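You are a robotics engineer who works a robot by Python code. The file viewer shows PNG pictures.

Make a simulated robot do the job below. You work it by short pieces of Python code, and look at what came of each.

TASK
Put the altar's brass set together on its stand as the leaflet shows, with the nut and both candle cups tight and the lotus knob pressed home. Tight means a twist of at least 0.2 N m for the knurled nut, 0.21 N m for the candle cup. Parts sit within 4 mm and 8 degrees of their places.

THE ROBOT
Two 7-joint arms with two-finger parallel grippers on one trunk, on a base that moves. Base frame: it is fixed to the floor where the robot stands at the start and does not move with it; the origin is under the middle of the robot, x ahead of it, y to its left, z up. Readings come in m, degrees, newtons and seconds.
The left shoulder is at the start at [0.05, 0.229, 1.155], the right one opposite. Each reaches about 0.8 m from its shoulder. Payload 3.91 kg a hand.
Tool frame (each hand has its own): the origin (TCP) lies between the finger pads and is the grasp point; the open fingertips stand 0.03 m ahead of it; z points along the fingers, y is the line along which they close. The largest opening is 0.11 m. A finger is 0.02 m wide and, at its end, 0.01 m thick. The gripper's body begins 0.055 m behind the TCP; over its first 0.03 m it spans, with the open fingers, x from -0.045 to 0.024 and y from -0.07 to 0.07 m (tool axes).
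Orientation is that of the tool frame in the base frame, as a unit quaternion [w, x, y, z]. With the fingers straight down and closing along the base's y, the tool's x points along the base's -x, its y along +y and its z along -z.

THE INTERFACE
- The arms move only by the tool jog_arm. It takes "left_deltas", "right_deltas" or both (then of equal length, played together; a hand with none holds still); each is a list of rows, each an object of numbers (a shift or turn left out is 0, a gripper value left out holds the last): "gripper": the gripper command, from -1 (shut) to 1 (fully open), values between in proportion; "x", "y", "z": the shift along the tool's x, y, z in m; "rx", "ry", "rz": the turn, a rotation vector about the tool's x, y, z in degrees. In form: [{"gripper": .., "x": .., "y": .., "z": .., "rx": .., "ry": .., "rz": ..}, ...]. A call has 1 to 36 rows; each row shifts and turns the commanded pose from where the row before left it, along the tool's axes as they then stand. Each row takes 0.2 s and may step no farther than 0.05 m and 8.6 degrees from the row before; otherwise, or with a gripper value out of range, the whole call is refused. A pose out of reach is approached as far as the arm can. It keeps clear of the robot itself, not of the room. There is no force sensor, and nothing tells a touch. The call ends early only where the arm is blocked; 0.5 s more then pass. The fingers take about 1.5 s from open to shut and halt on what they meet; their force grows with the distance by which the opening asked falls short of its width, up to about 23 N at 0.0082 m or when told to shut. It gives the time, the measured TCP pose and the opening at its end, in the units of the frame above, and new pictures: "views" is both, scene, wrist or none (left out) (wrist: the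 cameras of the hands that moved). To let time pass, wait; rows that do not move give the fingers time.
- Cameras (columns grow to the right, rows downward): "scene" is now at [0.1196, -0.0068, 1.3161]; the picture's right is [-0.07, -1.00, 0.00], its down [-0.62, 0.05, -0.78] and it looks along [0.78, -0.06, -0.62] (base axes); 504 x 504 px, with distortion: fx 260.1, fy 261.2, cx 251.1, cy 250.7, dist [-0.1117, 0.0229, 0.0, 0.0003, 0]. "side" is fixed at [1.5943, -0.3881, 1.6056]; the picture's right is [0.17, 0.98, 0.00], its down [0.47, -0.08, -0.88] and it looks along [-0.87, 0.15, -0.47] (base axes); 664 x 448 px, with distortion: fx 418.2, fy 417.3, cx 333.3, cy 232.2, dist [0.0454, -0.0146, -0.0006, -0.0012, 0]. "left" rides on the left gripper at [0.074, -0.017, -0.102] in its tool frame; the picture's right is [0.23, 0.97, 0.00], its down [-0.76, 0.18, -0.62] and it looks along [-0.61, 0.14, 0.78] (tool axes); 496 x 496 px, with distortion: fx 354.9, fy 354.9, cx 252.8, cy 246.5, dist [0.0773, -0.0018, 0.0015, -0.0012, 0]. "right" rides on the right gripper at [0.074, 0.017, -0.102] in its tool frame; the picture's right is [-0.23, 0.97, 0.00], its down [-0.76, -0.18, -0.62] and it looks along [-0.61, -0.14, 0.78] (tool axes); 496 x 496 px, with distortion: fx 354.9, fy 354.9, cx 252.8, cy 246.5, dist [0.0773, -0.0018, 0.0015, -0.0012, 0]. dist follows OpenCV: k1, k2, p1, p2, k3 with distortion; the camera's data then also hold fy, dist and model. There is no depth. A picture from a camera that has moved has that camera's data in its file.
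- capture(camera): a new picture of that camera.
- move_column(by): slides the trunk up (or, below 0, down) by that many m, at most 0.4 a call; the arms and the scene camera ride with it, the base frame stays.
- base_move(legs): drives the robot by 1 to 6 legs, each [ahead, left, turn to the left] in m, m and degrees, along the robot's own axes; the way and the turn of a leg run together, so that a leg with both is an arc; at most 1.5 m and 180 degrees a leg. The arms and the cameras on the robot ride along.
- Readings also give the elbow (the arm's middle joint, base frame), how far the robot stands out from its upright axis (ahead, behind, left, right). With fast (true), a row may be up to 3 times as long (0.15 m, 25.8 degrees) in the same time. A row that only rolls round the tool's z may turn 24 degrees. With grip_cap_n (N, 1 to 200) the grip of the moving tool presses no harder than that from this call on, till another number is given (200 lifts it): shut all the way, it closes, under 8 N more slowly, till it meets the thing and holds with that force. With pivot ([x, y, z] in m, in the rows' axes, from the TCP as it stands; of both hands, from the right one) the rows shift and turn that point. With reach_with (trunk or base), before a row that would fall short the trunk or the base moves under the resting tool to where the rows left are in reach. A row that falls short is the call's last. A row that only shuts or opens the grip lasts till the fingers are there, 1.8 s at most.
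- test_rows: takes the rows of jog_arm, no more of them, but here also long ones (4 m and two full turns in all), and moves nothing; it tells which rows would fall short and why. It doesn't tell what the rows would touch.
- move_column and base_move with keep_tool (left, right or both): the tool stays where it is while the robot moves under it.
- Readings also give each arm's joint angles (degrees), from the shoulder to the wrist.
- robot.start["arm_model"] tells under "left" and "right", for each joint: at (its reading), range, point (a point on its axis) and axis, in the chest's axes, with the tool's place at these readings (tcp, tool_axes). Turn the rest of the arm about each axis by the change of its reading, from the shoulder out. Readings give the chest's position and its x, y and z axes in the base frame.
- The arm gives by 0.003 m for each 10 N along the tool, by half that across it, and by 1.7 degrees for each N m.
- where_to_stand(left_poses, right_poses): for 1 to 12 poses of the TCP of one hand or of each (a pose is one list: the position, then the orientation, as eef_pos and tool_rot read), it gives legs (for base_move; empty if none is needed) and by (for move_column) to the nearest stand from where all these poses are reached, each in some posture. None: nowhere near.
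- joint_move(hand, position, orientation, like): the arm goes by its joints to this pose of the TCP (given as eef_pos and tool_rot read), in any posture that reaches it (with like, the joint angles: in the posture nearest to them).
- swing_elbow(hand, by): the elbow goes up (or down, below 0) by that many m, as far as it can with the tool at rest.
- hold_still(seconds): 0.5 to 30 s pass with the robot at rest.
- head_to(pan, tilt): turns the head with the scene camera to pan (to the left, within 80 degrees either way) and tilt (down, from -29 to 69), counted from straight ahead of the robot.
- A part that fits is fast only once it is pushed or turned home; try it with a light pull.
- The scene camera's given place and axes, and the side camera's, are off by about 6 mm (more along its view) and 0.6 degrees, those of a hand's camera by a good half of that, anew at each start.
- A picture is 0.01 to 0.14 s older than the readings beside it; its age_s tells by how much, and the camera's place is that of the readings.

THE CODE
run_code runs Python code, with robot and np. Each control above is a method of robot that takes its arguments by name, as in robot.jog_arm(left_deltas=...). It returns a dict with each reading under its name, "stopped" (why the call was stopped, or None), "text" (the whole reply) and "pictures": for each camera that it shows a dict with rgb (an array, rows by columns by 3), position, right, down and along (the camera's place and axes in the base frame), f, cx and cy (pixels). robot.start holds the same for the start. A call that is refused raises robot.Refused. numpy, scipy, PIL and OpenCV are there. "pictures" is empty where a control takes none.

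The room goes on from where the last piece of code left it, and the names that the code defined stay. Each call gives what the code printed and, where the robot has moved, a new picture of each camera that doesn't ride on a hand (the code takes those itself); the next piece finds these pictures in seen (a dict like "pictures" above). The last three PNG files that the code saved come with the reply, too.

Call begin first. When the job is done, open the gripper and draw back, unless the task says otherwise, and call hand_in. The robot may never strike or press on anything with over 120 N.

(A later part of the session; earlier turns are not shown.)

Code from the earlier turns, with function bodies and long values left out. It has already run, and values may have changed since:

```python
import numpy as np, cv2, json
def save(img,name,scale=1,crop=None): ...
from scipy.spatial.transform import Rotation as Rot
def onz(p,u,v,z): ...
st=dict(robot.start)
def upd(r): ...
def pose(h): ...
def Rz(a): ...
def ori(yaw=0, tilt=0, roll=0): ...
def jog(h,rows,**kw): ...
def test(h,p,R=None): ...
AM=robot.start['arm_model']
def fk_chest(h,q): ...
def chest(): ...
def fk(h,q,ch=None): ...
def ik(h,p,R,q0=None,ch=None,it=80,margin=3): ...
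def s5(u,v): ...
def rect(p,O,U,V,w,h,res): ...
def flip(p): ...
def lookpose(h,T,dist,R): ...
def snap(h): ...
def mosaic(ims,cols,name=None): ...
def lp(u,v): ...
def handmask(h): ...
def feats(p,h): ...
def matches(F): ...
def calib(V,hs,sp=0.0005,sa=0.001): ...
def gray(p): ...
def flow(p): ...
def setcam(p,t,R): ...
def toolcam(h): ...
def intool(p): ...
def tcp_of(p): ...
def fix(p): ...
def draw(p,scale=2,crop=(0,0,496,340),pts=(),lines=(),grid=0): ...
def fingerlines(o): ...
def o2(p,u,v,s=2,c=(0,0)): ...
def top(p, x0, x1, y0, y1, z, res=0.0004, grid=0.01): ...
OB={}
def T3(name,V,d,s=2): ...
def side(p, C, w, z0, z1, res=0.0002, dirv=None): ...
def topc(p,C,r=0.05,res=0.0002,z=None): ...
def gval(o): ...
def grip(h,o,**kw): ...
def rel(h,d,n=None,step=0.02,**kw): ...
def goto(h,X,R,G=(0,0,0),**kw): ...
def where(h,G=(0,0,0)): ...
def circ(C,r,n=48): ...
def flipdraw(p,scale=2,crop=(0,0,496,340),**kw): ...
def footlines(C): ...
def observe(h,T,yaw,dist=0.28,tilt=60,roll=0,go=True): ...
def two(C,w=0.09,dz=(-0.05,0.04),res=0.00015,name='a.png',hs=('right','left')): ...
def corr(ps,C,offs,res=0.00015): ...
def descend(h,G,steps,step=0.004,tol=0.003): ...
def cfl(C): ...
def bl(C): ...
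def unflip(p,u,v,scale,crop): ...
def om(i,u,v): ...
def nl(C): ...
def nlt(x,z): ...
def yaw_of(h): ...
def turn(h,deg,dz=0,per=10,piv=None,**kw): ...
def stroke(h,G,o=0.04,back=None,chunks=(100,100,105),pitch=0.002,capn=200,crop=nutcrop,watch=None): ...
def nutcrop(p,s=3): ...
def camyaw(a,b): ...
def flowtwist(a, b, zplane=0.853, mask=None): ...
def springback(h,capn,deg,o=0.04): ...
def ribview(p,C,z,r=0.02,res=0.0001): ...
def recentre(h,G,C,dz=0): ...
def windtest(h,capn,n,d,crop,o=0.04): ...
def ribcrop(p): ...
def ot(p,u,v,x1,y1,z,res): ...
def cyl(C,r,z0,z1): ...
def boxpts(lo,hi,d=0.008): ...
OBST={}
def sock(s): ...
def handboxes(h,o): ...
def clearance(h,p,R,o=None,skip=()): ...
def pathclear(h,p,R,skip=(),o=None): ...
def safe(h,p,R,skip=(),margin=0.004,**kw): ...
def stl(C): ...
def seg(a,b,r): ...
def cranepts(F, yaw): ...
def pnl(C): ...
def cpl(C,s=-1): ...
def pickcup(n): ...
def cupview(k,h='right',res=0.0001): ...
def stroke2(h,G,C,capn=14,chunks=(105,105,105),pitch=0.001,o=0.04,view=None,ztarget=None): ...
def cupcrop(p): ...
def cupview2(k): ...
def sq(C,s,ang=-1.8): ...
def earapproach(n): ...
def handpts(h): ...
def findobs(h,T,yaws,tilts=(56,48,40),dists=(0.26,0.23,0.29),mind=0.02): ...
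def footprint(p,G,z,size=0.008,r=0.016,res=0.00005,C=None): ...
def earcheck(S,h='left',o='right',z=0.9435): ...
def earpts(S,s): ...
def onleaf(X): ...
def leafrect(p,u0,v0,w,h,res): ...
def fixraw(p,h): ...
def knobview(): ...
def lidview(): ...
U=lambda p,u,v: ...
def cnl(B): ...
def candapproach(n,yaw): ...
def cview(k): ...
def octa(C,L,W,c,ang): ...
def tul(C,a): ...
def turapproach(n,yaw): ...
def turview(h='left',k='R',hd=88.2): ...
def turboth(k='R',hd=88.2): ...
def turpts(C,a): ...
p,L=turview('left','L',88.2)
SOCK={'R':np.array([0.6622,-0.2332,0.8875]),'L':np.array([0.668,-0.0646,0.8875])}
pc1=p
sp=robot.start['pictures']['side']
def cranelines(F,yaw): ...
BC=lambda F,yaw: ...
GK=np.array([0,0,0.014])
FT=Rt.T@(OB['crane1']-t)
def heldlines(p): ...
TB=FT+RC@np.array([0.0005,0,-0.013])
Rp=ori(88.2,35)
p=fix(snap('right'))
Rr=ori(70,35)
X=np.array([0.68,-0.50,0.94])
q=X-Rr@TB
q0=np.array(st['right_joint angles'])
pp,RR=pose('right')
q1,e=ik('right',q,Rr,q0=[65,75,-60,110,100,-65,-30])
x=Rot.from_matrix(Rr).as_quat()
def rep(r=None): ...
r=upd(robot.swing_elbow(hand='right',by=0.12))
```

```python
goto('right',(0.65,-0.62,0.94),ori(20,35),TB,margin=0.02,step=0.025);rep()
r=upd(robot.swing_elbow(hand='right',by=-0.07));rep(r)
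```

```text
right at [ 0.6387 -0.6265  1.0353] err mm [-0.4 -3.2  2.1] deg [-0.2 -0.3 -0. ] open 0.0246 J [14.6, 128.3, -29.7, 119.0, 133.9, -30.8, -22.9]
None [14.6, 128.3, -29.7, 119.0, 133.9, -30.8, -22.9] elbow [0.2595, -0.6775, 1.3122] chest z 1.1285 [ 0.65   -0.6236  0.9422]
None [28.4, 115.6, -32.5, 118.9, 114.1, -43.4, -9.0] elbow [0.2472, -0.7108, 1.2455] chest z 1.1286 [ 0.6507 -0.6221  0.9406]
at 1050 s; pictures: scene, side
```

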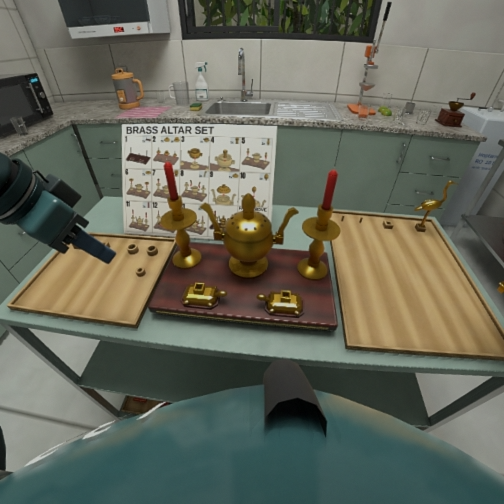

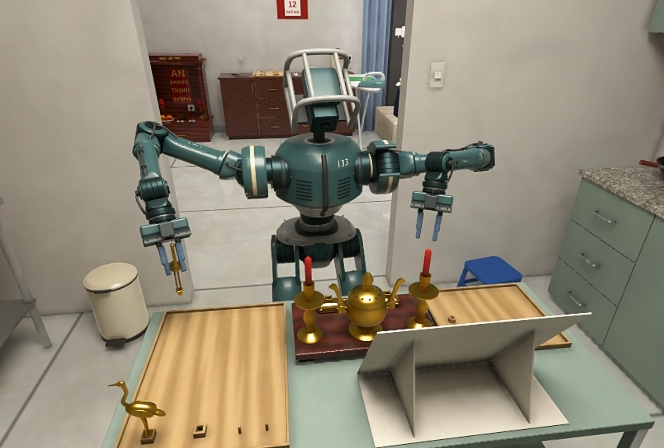

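```python
r=upd(robot.swing_elbow(hand='right',by=-0.11));rep(r)
goto('right',(0.72,-0.52,0.92),ori(55,35),TB,margin=0.02,step=0.025);rep()
```

```text
None [69.0, 102.3, -59.8, 118.9, 99.6, -61.2, -2.2] elbow [0.2471, -0.7359, 1.1541] chest z 1.1276 [ 0.6508 -0.6224  0.9406]
right at [ 0.7105 -0.5272  1.0133] err mm [-2.5  1.7  0.1] deg [ 0.  -0.4 -0.2] open 0.0246 J [69.3, 77.3, -60.2, 104.8, 105.0, -69.4, -30.5]
None [69.3, 77.3, -60.2, 104.8, 105.0, -69.4, -30.5] elbow [0.3713, -0.7272, 1.118] chest z 1.1363 [ 0.7182 -0.5183  0.9202]
at 1054 s; pictures: scene, side
```

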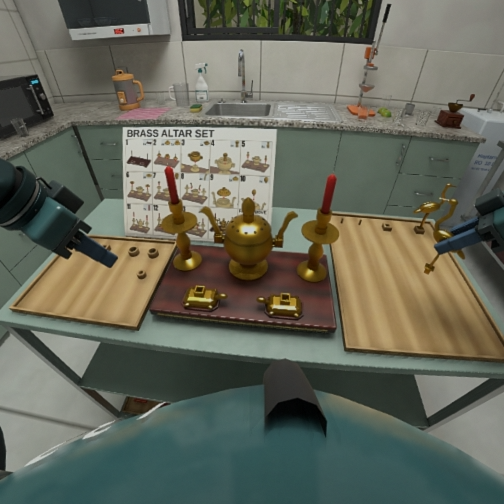

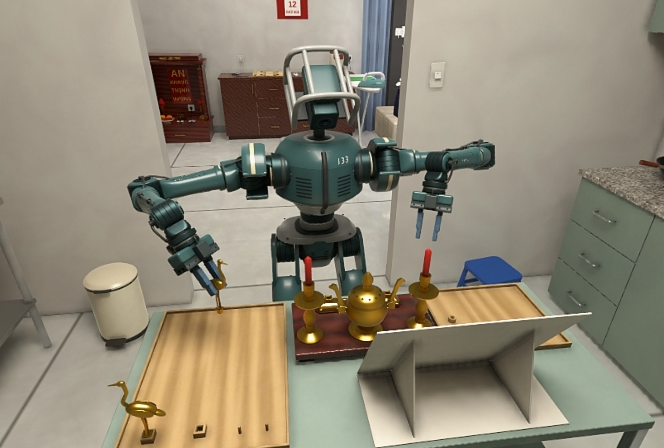

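```python
S=SOCK['R']
goto('right',(0.655,-0.40,0.915),Rp,TB,margin=0.015,step=0.025)
goto('right',(0.657,S[1],0.912),Rp,TB,margin=0.012,step=0.02)
goto('right',S+[0,0,0.012],Rp,TB,margin=0.012,step=0.008);rep()
OBST['held']=cranepts(where('right',FT),88.2)
ok=findobs('left',S+[0,0,0.02],(-20,-30,-40,-50),tilts=(56,48,62),dists=(0.24,0.27,0.21))
ps=two(S,0.06,(-0.025,0.05),0.0001)
save(flipdraw(ps[0],4,(120,0,340,240),lines=heldlines(ps[0])+[sq(S,0.018,88.2)]),'b.png')
save(flipdraw(ps[1],2,(0,0,496,400)),'c.png')
```

```text
right at [ 0.6588 -0.2442  1.0027] err mm [ 2.8  0.3 -2.5] deg [-0.1 -0.  -0.3] open 0.0246 J [72.4, 40.4, -67.5, 112.7, 93.1, -71.9, -19.8]
None [71.4, 40.4, -67.8, 112.1, 92.7, -71.4, -21.2] elbow [0.5248, -0.6158, 1.0811] chest z 1.1513 [ 0.6608 -0.2326  0.9018]
observer -50 48 0.21 [ 0.6115 -0.1781  0.9545]
right picture right = [ 0.9833 -0.1817] centre col 300
left picture right = [-0.6812 -0.7321] centre col 900
at 1061 s; pictures: scene, side, a.png, b.png, c.png
```

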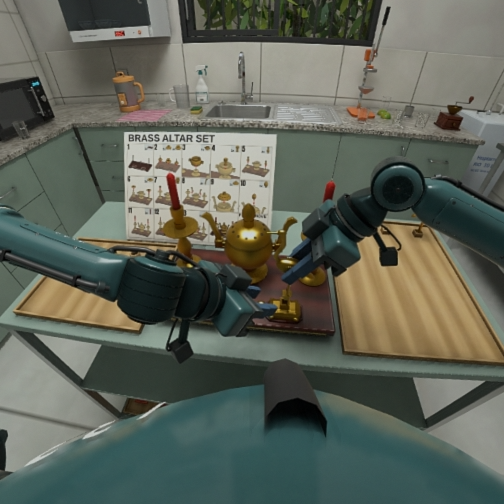

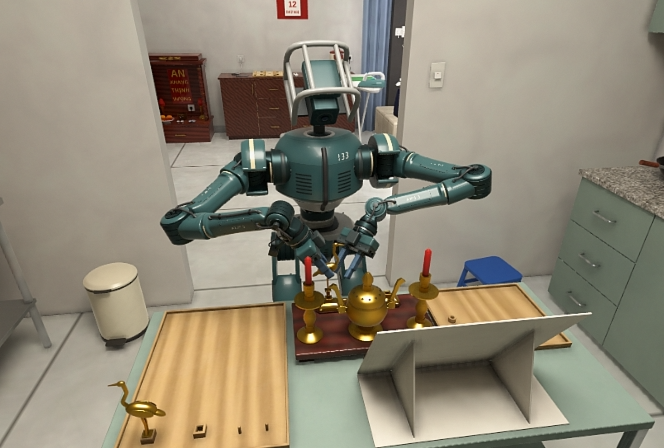

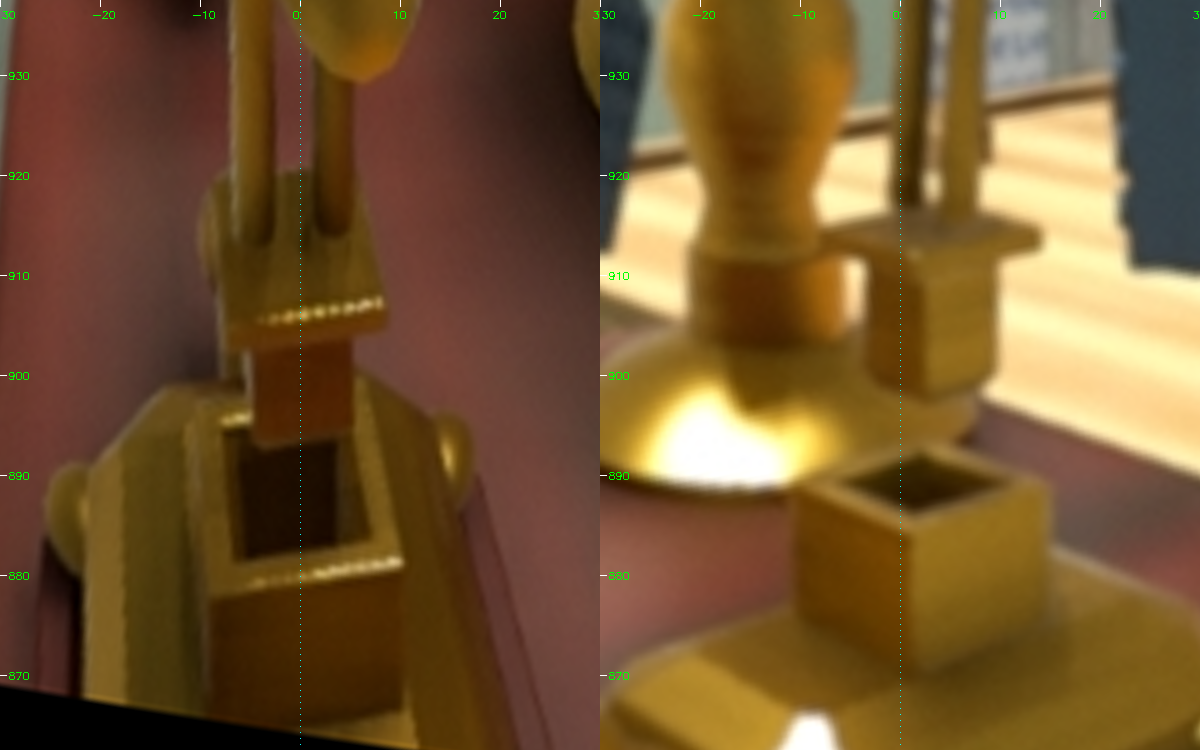

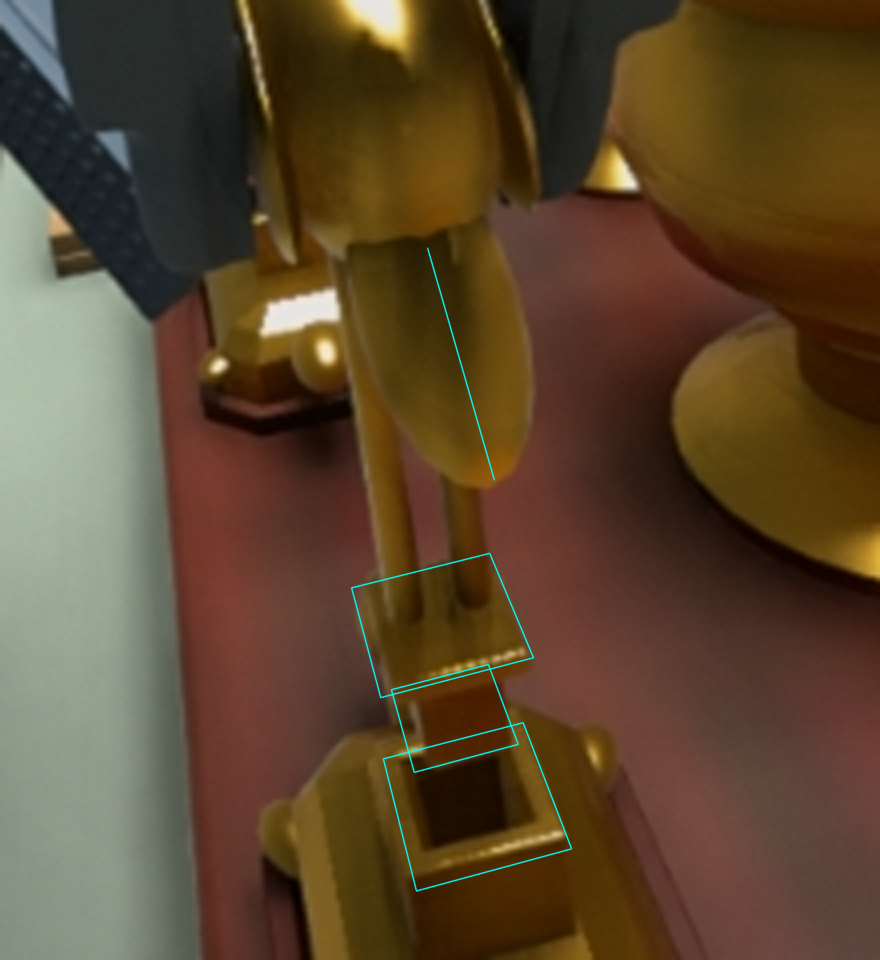

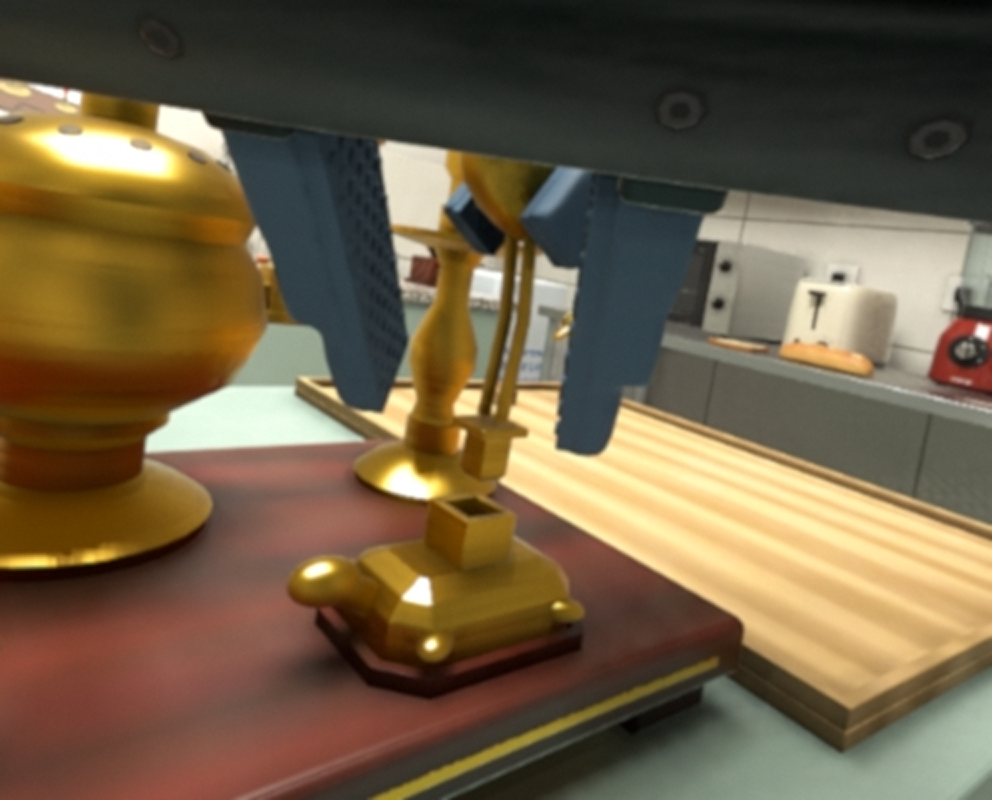

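```python
d=corr(ps,S,[3,9.5],0.0001);rel('right',d+[0,0,-0.007],step=0.004);print(where('right',TB))
ps=two(S,0.06,(-0.025,0.05),0.0001)
```

```text
correction mm [-0.0557  1.3495]
[ 0.6602 -0.2324  0.8937]
right picture right = [ 0.9827 -0.1854] centre col 300
left picture right = [-0.6819 -0.7315] centre col 900
at 1062 s; pictures: scene, side, a.png
```

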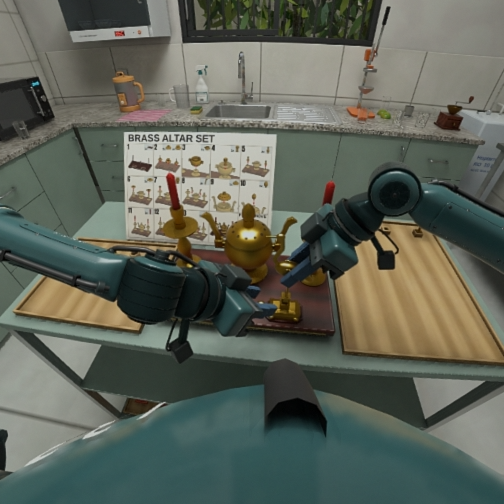

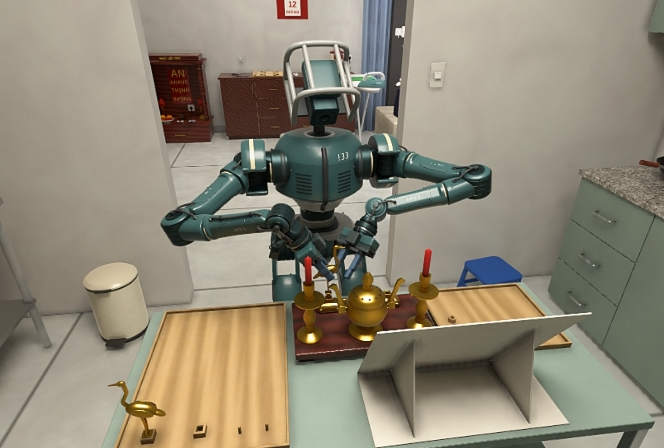

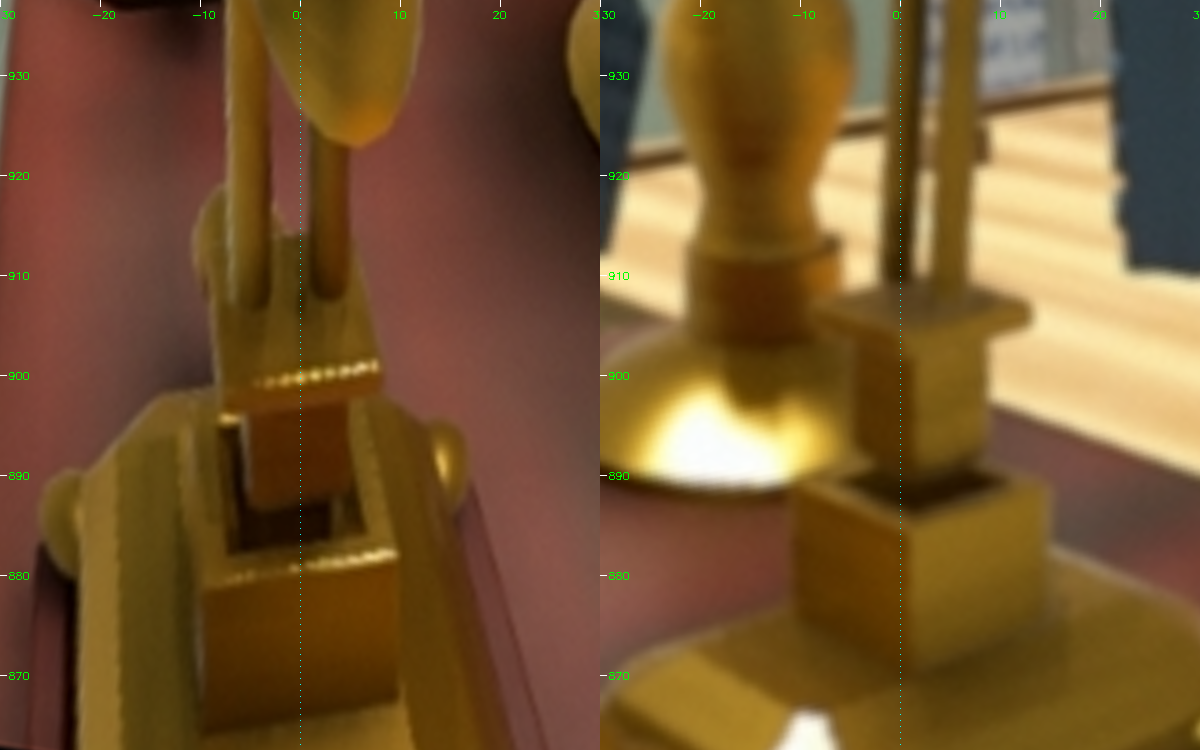

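```python
descend('right',TB,[0.005,0.005,0.004],step=0.003,tol=0.004)
ps=two(S,0.06,(-0.025,0.05),0.0001)
```

```text
down 5.0 [ 0.6605 -0.2311  0.8893] lag mm 0.6
down 10.0 [ 0.6603 -0.2317  0.8847] lag mm 1.0
down 14.0 [ 0.661  -0.2309  0.881 ] lag mm 1.3
right picture right = [ 0.9823 -0.1874] centre col 300
left picture right = [-0.682  -0.7313] centre col 900
at 1064 s; pictures: scene, side, a.png
```

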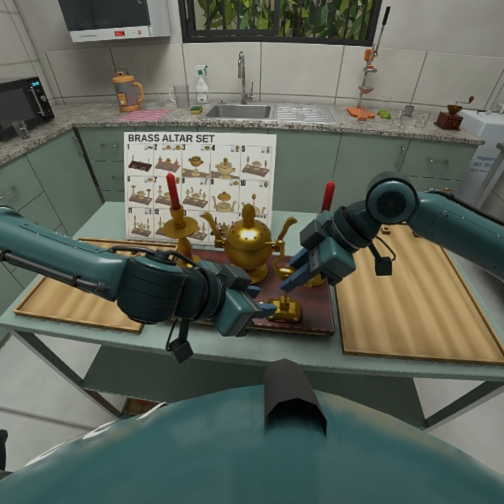

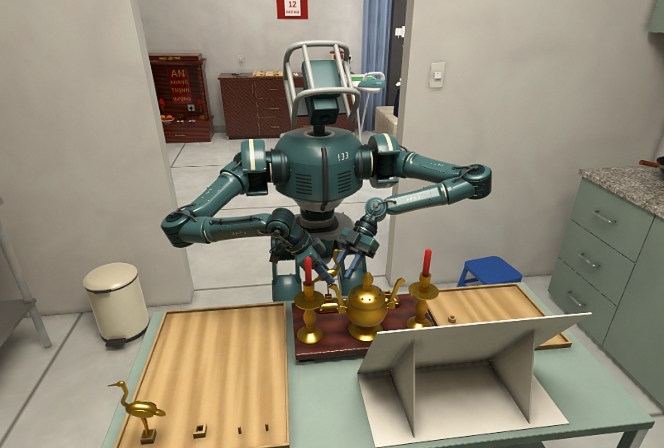

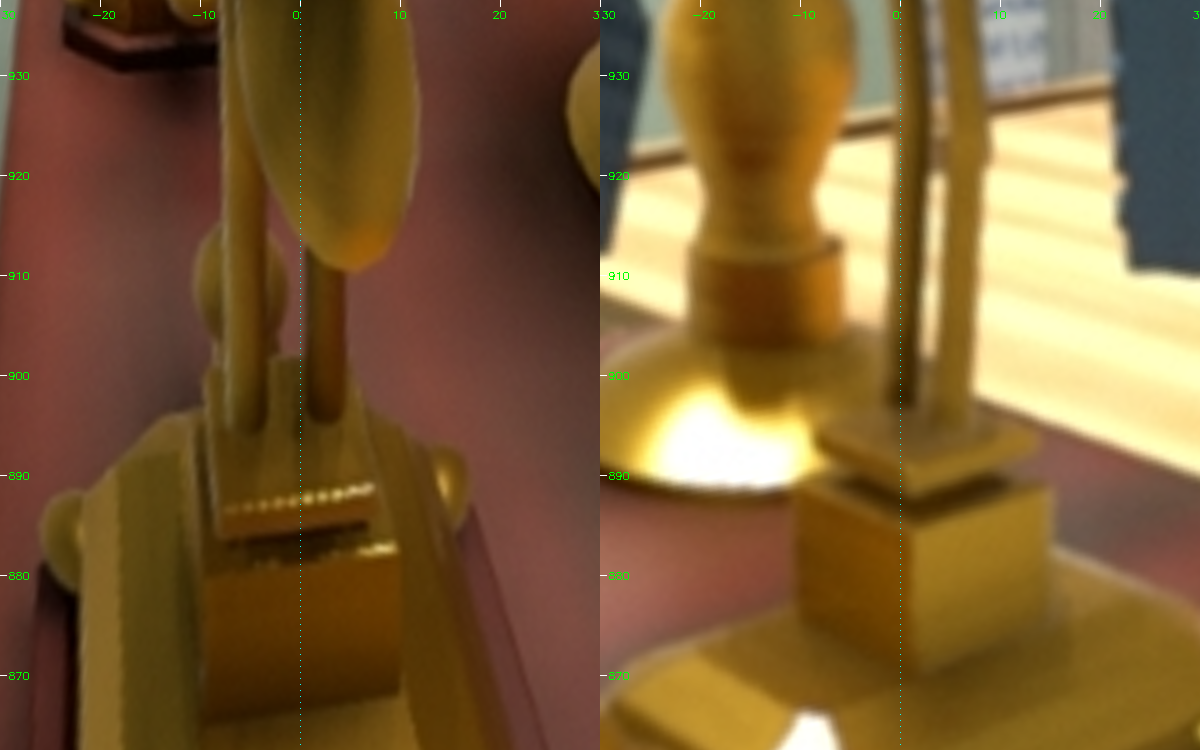

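```python
descend('right',TB,[0.002,0.002],step=0.003,tol=0.004)
ps=two(S,0.06,(-0.025,0.05),0.0001)
```

```text
down 2.0 [ 0.6591 -0.2328  0.8794] lag mm 0.4
down 4.0 [ 0.6599 -0.2321  0.8787] lag mm 1.7
right picture right = [ 0.9819 -0.1895] centre col 300
left picture right = [-0.6818 -0.7316] centre col 900
at 1065 s; pictures: scene, side, a.png
```

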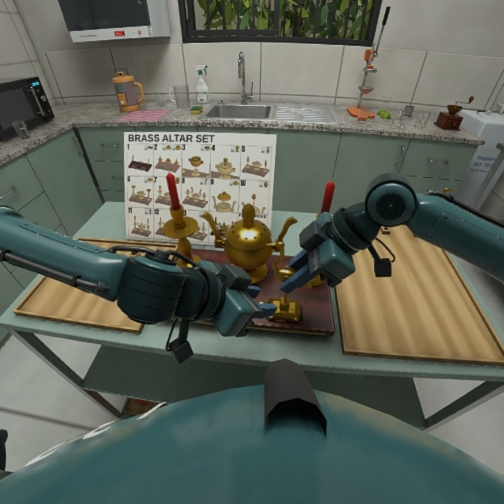

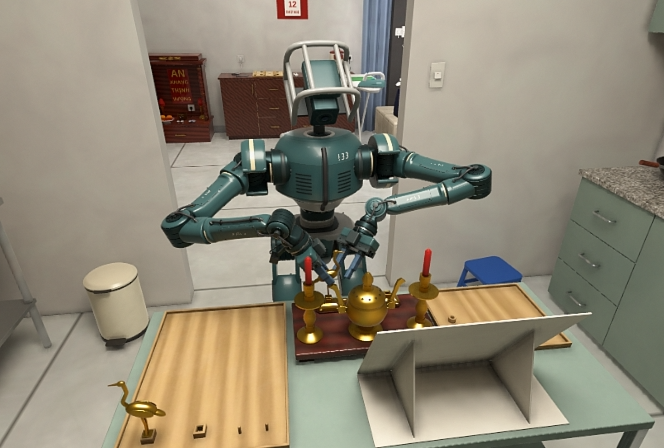

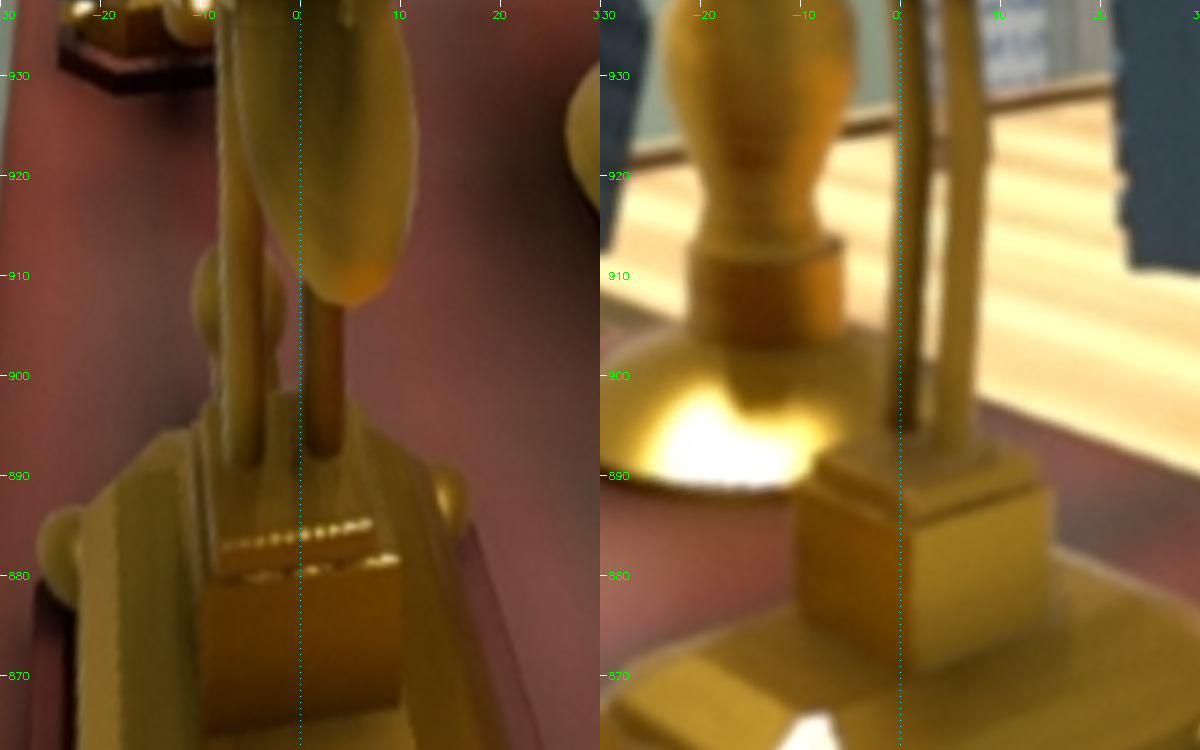

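```python
descend('right',TB,[0.001],step=0.003,tol=0.004)
jog('right',[{'gripper':gval(0.031)}]);jog('right',[{}]*2)
grip('right',0.05)
ps=two(S,0.06,(-0.025,0.05),0.0001)
save(flipdraw(ps[0],3,(100,0,400,330)),'b.png')
```

```text
down 1.0 [ 0.6602 -0.2322  0.8786] lag mm 0.9
right opening 0.0499
right picture right = [ 0.9819 -0.1895] centre col 300
left picture right = [-0.6818 -0.7316] centre col 900
at 1067 s; pictures: scene, side, a.png, b.png
```

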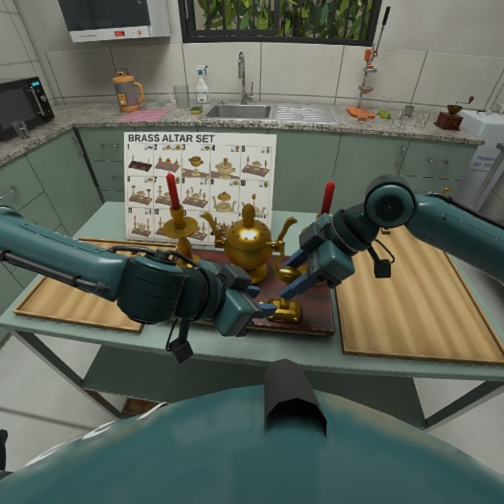

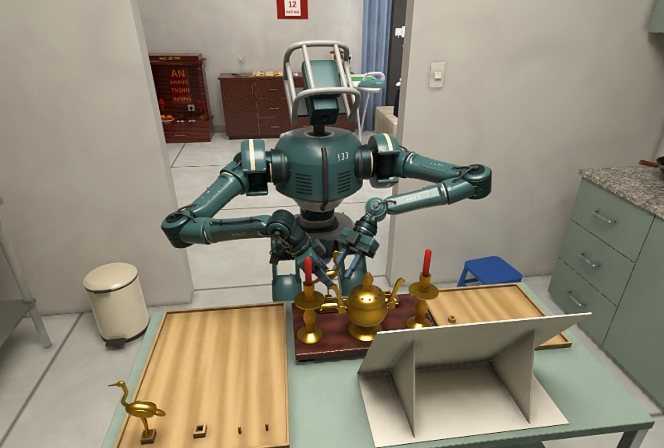

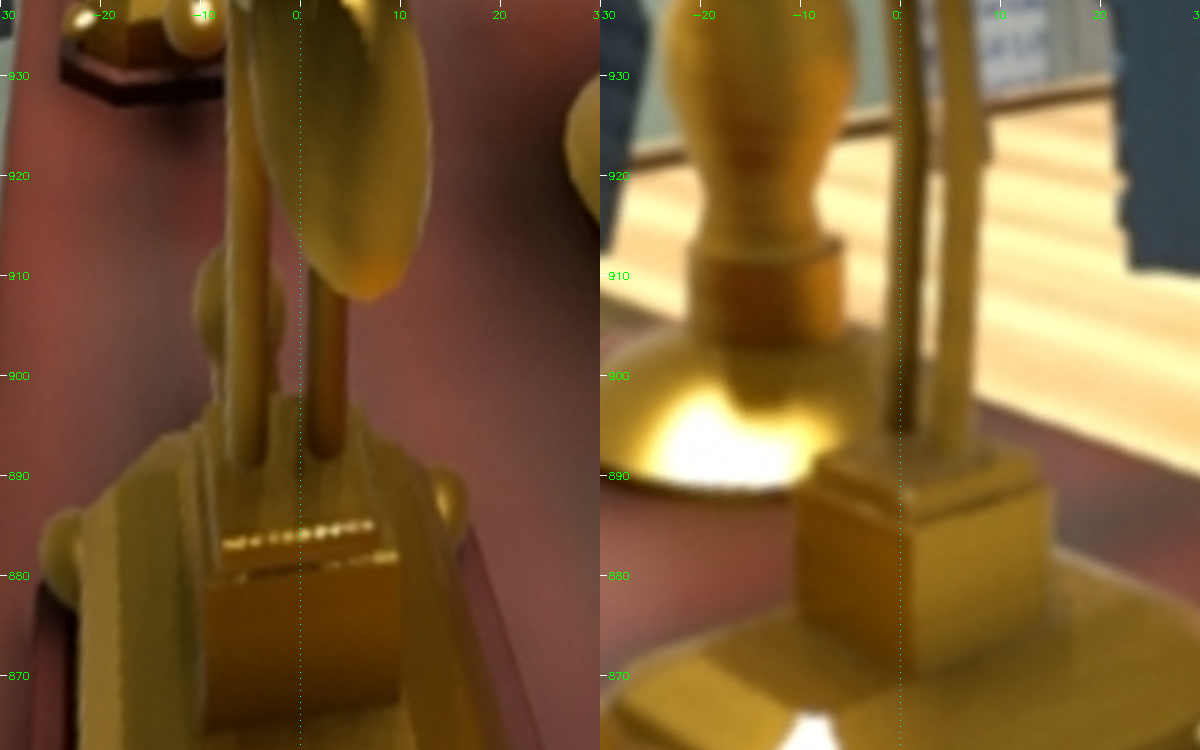

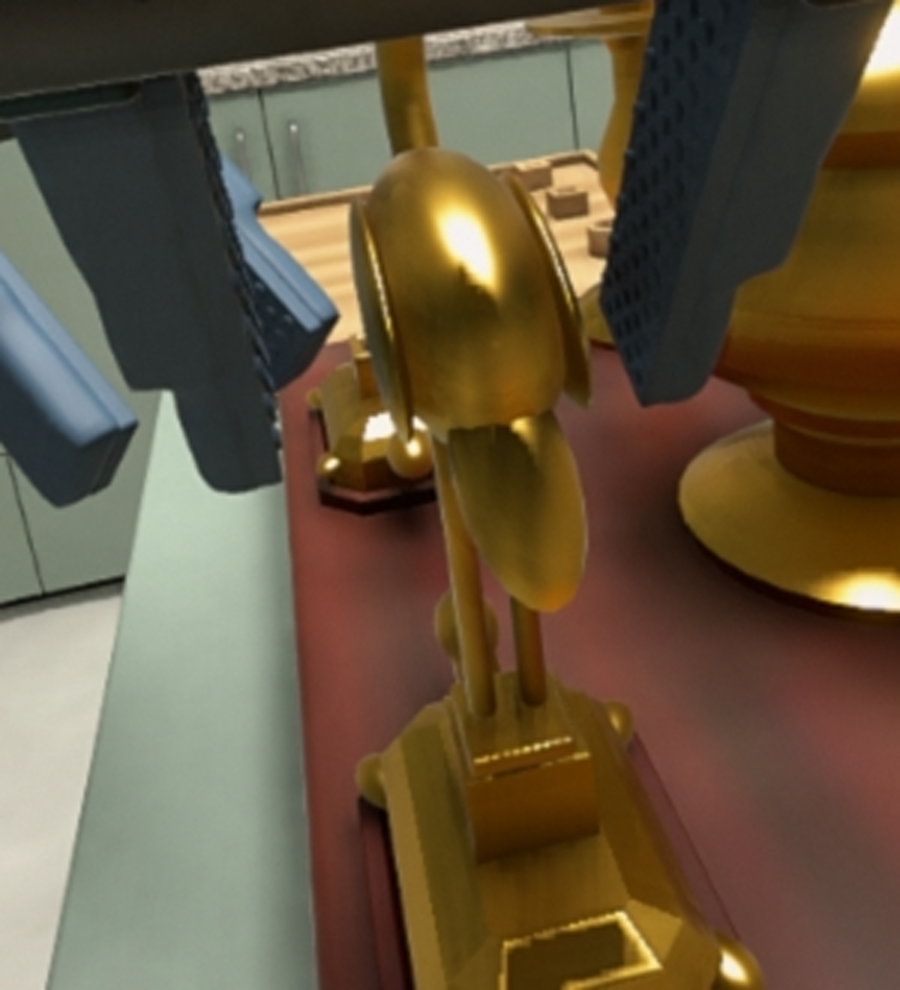

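```python
del OBST['held'];OBST['craneR']=cranepts(SOCK['R']+[0,0,0.003],88.2)
jog('right',[{'z':-0.01}]*3+[{'z':-0.02}]*3)
pp,RR=pose('left');safe('left',pp+[-0.02,0.12,0.04],RR,margin=0.01)
p=fix(snap('right'));q=fix(snap('left'))
L=cranelines(SOCK['R']+[0,0,0.003],88.2)
mosaic([flipdraw(p,2,(0,0,496,400),lines=L),flipdraw(q,2,(0,0,496,400),lines=L)],2,'a.png')
safe('right',(0.66,-0.46,1.05),ori(60,35),margin=0.012)
safe('left',(0.59,0.08,1.05),ori(-35,25),margin=0.012);print(st['left_joint angles'],st['right_joint angles'])
```

```text
Traceback (most recent call last):
  File "code161", line 3, in <module>
    pp,RR=pose('left');safe('left',pp+[-0.02,0.12,0.04],RR,margin=0.01)
                       ~~~~^^^^^^^^^^^^^^^^^^^^^^^^^^^^^^^^^^^^^^^^^^^^
  File "code58", line 48, in safe
    if 'every row' not in t: raise RuntimeError('out of reach %s %s'%(p,t[:330]))
                             ^^^^^^^^^^^^^^^^^^^^^^^^^^^^^^^^^^^^^^^^^^^^^^^^^^^^
RuntimeError: out of reach [ 0.5897 -0.0575  0.9944] left hand would fall short: row 3, 4 (row 3: joint 4 at its end (1 is at the shoulder); short by 0.022 m and 0.0 degrees; the last pose is in reach with the trunk moved by 0.05 m; with reach_with the robot looks for a place from which the rows are in reach)
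at 1069 s; pictures: scene, side
```

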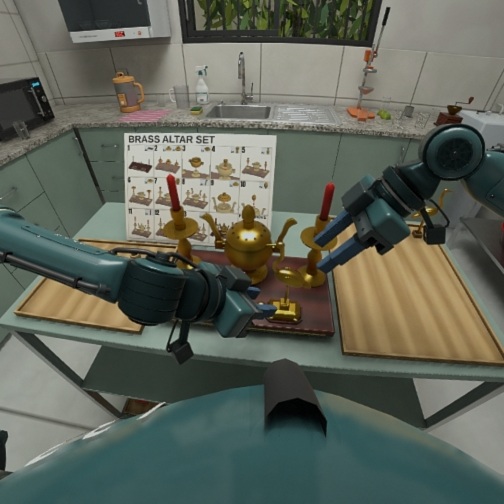

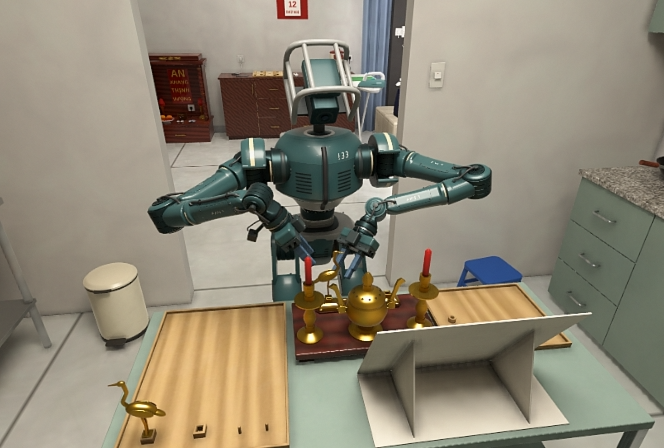

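```python
safe('left',pp+[0,0.05,0.015],ori(-60,45),margin=0.01)
safe('left',(0.615,-0.04,1.0),ori(-70,35),margin=0.01)
p=fix(snap('right'));q=fix(snap('left'))
L=cranelines(SOCK['R']+[0,0,0.003],88.2)
mosaic([flipdraw(p,2,(0,0,496,400),lines=L),flipdraw(q,2,(0,0,496,400),lines=L)],2,'a.png')
safe('right',(0.66,-0.46,1.05),ori(60,35),margin=0.012)
safe('left',(0.60,0.09,1.05),ori(-45,25),margin=0.012);print(st['left_joint angles'],st['right_joint angles'])
```

```text
left at [ 0.6176 -0.0384  0.9983] err mm [ 2.6  1.6 -1.7] deg [-0.1 -0.  -0. ] open 0.0355 J [117.2, 68.0, -121.3, 131.0, 101.8, -44.8, -13.9]
right at [ 0.6573 -0.4646  1.0461] err mm [-2.7 -4.6 -3.9] deg [0.4 0.2 0. ] open 0.0499 J [66.1, 78.8, -55.0, 119.5, 104.6, -69.2, -21.6]
left at [0.5996 0.0885 1.0526] err mm [-0.4 -1.5  2.6] deg [-0.3 -0.2  0.3] open 0.0355 J [128.6, 88.4, -113.8, 132.2, 100.9, -74.9, 0.1]
[128.6, 88.4, -113.8, 132.2, 100.9, -74.9, 0.1] [66.1, 78.7, -55.0, 119.5, 104.5, -69.3, -21.6]
at 1073 s; pictures: scene, side, a.png
```

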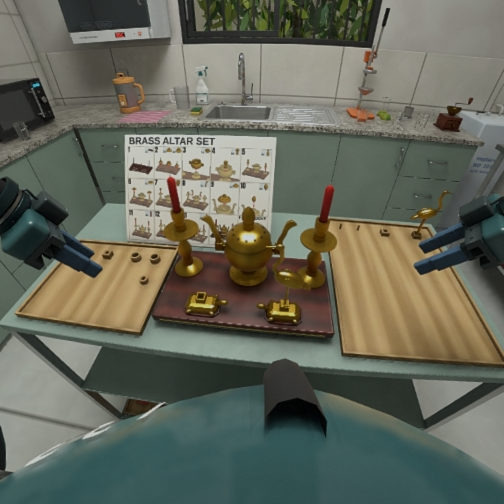

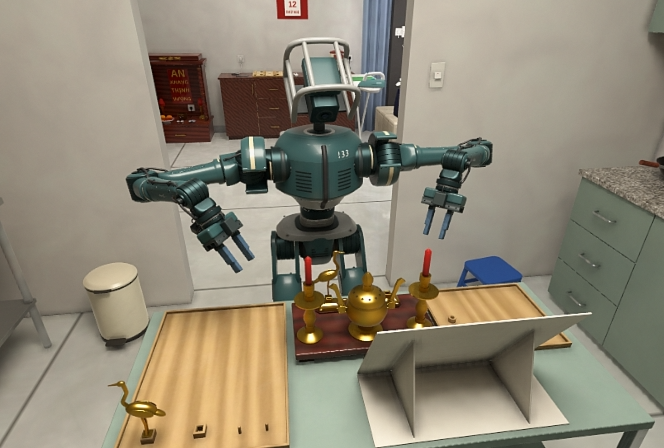

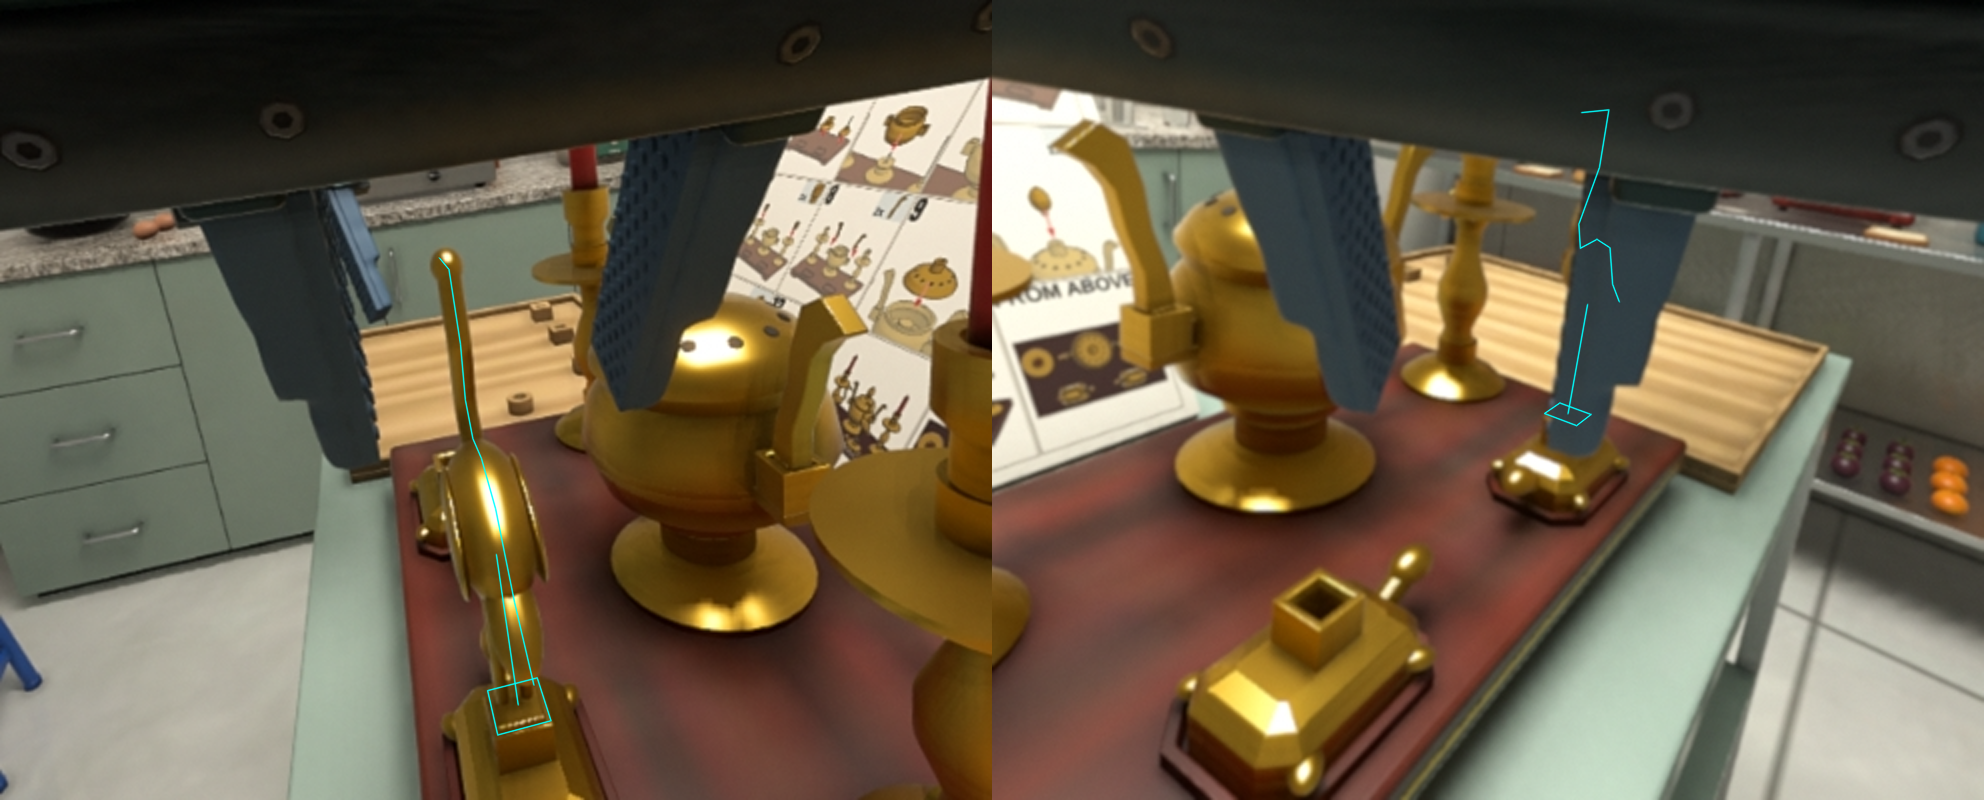

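```python
print('steel table leg',onz(sp,48,346,0),'bin',onz(sp,120,348,0))
r=upd(robot.base_move(legs=[[-0.10,0,0]]));print(r['stopped'],st['robot x, y, heading'])
r=upd(robot.head_to(pan=-75,tilt=35));ph=r['pictures']['scene'];save(cv2.resize(ph['rgb'],None,fx=2,fy=2,interpolation=cv2.INTER_CUBIC),'a.png')
B=BC(OB['crane2'],-91.8);R=ori(-91.8,35);q=B-R@GK;x=Rot.from_matrix(R).as_quat()
print(robot.where_to_stand(left_poses=[[float(v) for v in list(q)+[x[3],x[0],x[1],x[2]]]])['text'])
```

```text
steel table leg [-0.3471 -1.5781  0.    ] bin [-0.2606 -1.205   0.    ]
None [0.1421, -0.2005, -0.2]
legs: [[0.45, -0.9, 0.0]]
by: 0.0
at 1077 s; pictures: scene, side, a.png
```

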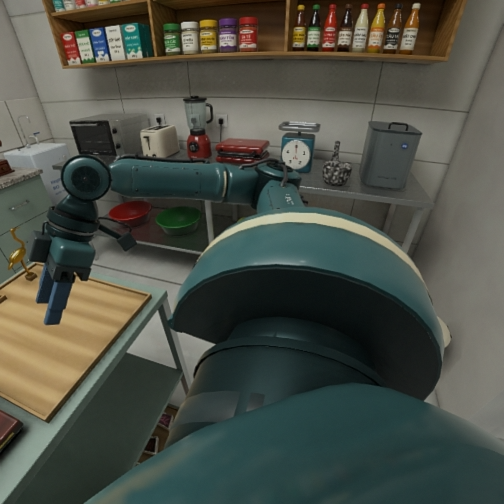

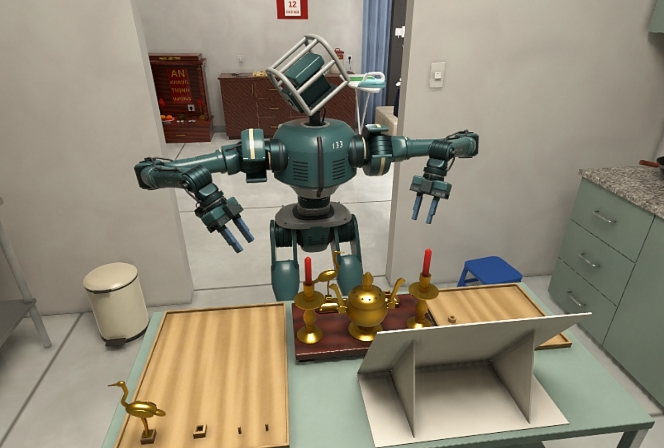

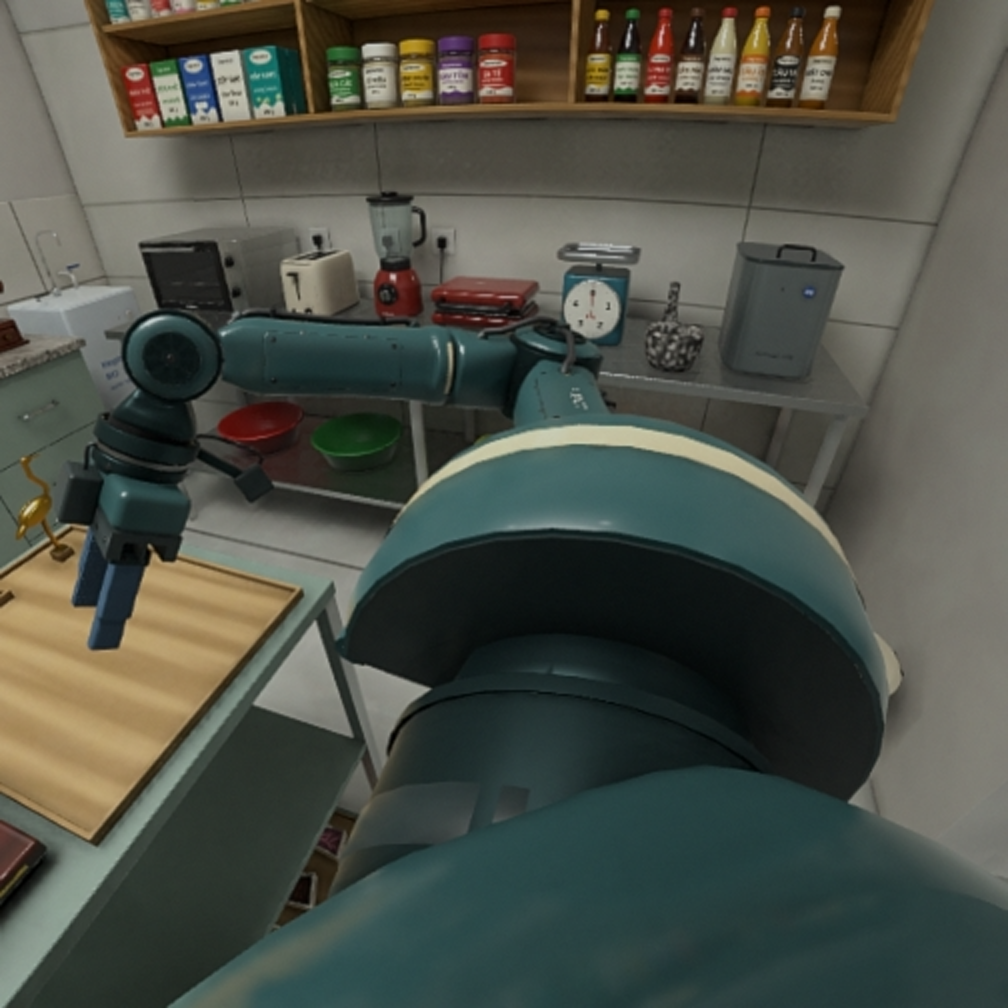

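```python
upd(robot.head_to(pan=5,tilt=42))
r=upd(robot.base_move(legs=[[0,-0.53,0]]));print(r['stopped'],st['robot x, y, heading'],pose('left')[0],pose('right')[0])
r=upd(robot.base_move(legs=[[0,0,-55]]));print(r['stopped'],st['robot x, y, heading'],pose('left')[0],pose('right')[0],st['left_elbow'])
x,y,h=st['robot x, y, heading'];d=Rz(-h)@np.array([0.242-x,-0.73-y,0])
r=upd(robot.base_move(legs=[[float(d[0]),float(d[1]),0]]));print(r['stopped'],st['robot x, y, heading'],pose('left')[0],st['left_elbow'])
upd(robot.head_to(pan=55,tilt=35))
print(test('left',q,R)['text'][:200],ik('left',q,R))
```

```text
None [0.1381, -0.732, 0.1] [ 0.5007 -0.4464  1.0536] [ 0.5605 -0.9977  1.0465]
None [0.1429, -0.7339, -54.8] [ 0.5842 -0.8609  1.0533] [ 0.1691 -1.2273  1.0472] [0.6259, -0.4852, 1.168]
None [0.2383, -0.7361, -54.8] [ 0.6799 -0.8584  1.0531] [0.7235, -0.4837, 1.1688]
every row is in reach (array([ 134.3342,   98.1707, -140.4549,   60.2211,  123.0342,  -72.9815,  -80.1504]), 5.4712925286658885e-05)
at 1090 s; pictures: scene, side
```

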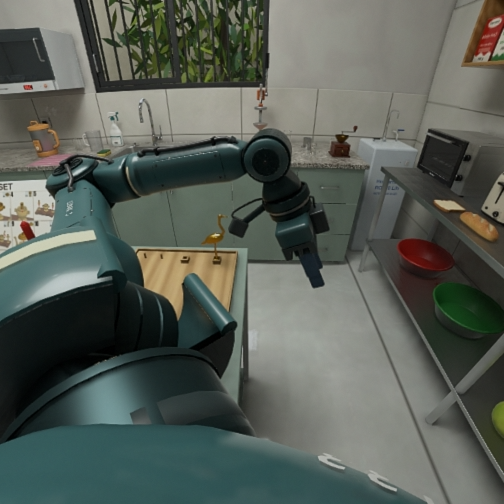

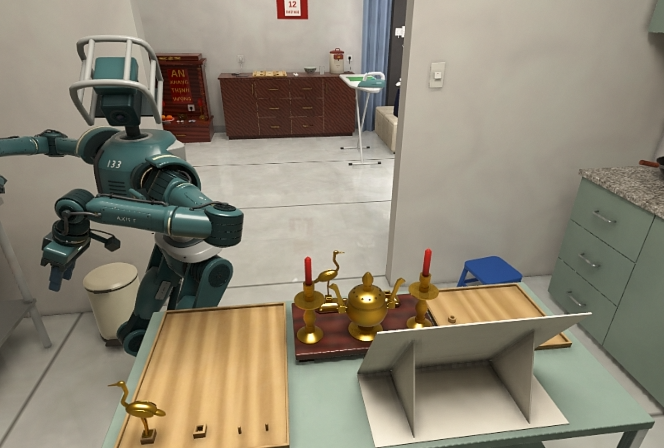

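```python
grip('left',0.05)
safe('left',(0.86,-0.68,1.07),ori(-92,28),margin=0.02);print(st['left_elbow'],st['left_joint angles'])
safe('left',B-R@np.array([0,0,0.11]),R,margin=0.02);print(st['left_elbow'],st['left_joint angles'])
p=fix(snap('left'));save(flipdraw(p,3,(100,0,400,330),lines=cranelines(OB['crane2'],-91.8)),'a.png')
save(flipdraw(pc1,3,(20,40,300,330),lines=cranelines(OB['crane2'],-91.8)),'b.png')
```

```text
left opening 0.0494
left at [ 0.861  -0.6777  1.0663] err mm [ 1.   2.3 -3.7] deg [-0.2  0.3 -0. ] open 0.0494 J [131.8, 110.2, -102.7, 100.4, 101.4, -98.5, -40.9]
[0.6617, -0.4157, 1.0975] [131.8, 110.2, -102.7, 100.4, 101.4, -98.5, -40.9]
left at [ 0.9894 -0.589   1.0042] err mm [ 3.3 -2.1  1.1] deg [ 0.  -0.1  0.1] open 0.0494 J [130.5, 99.8, -116.3, 54.6, 111.2, -91.1, -78.9]
[0.6971, -0.4448, 1.124] [130.5, 99.8, -116.3, 54.6, 111.2, -91.1, -78.9]
at 1094 s; pictures: scene, side, a.png, b.png
```

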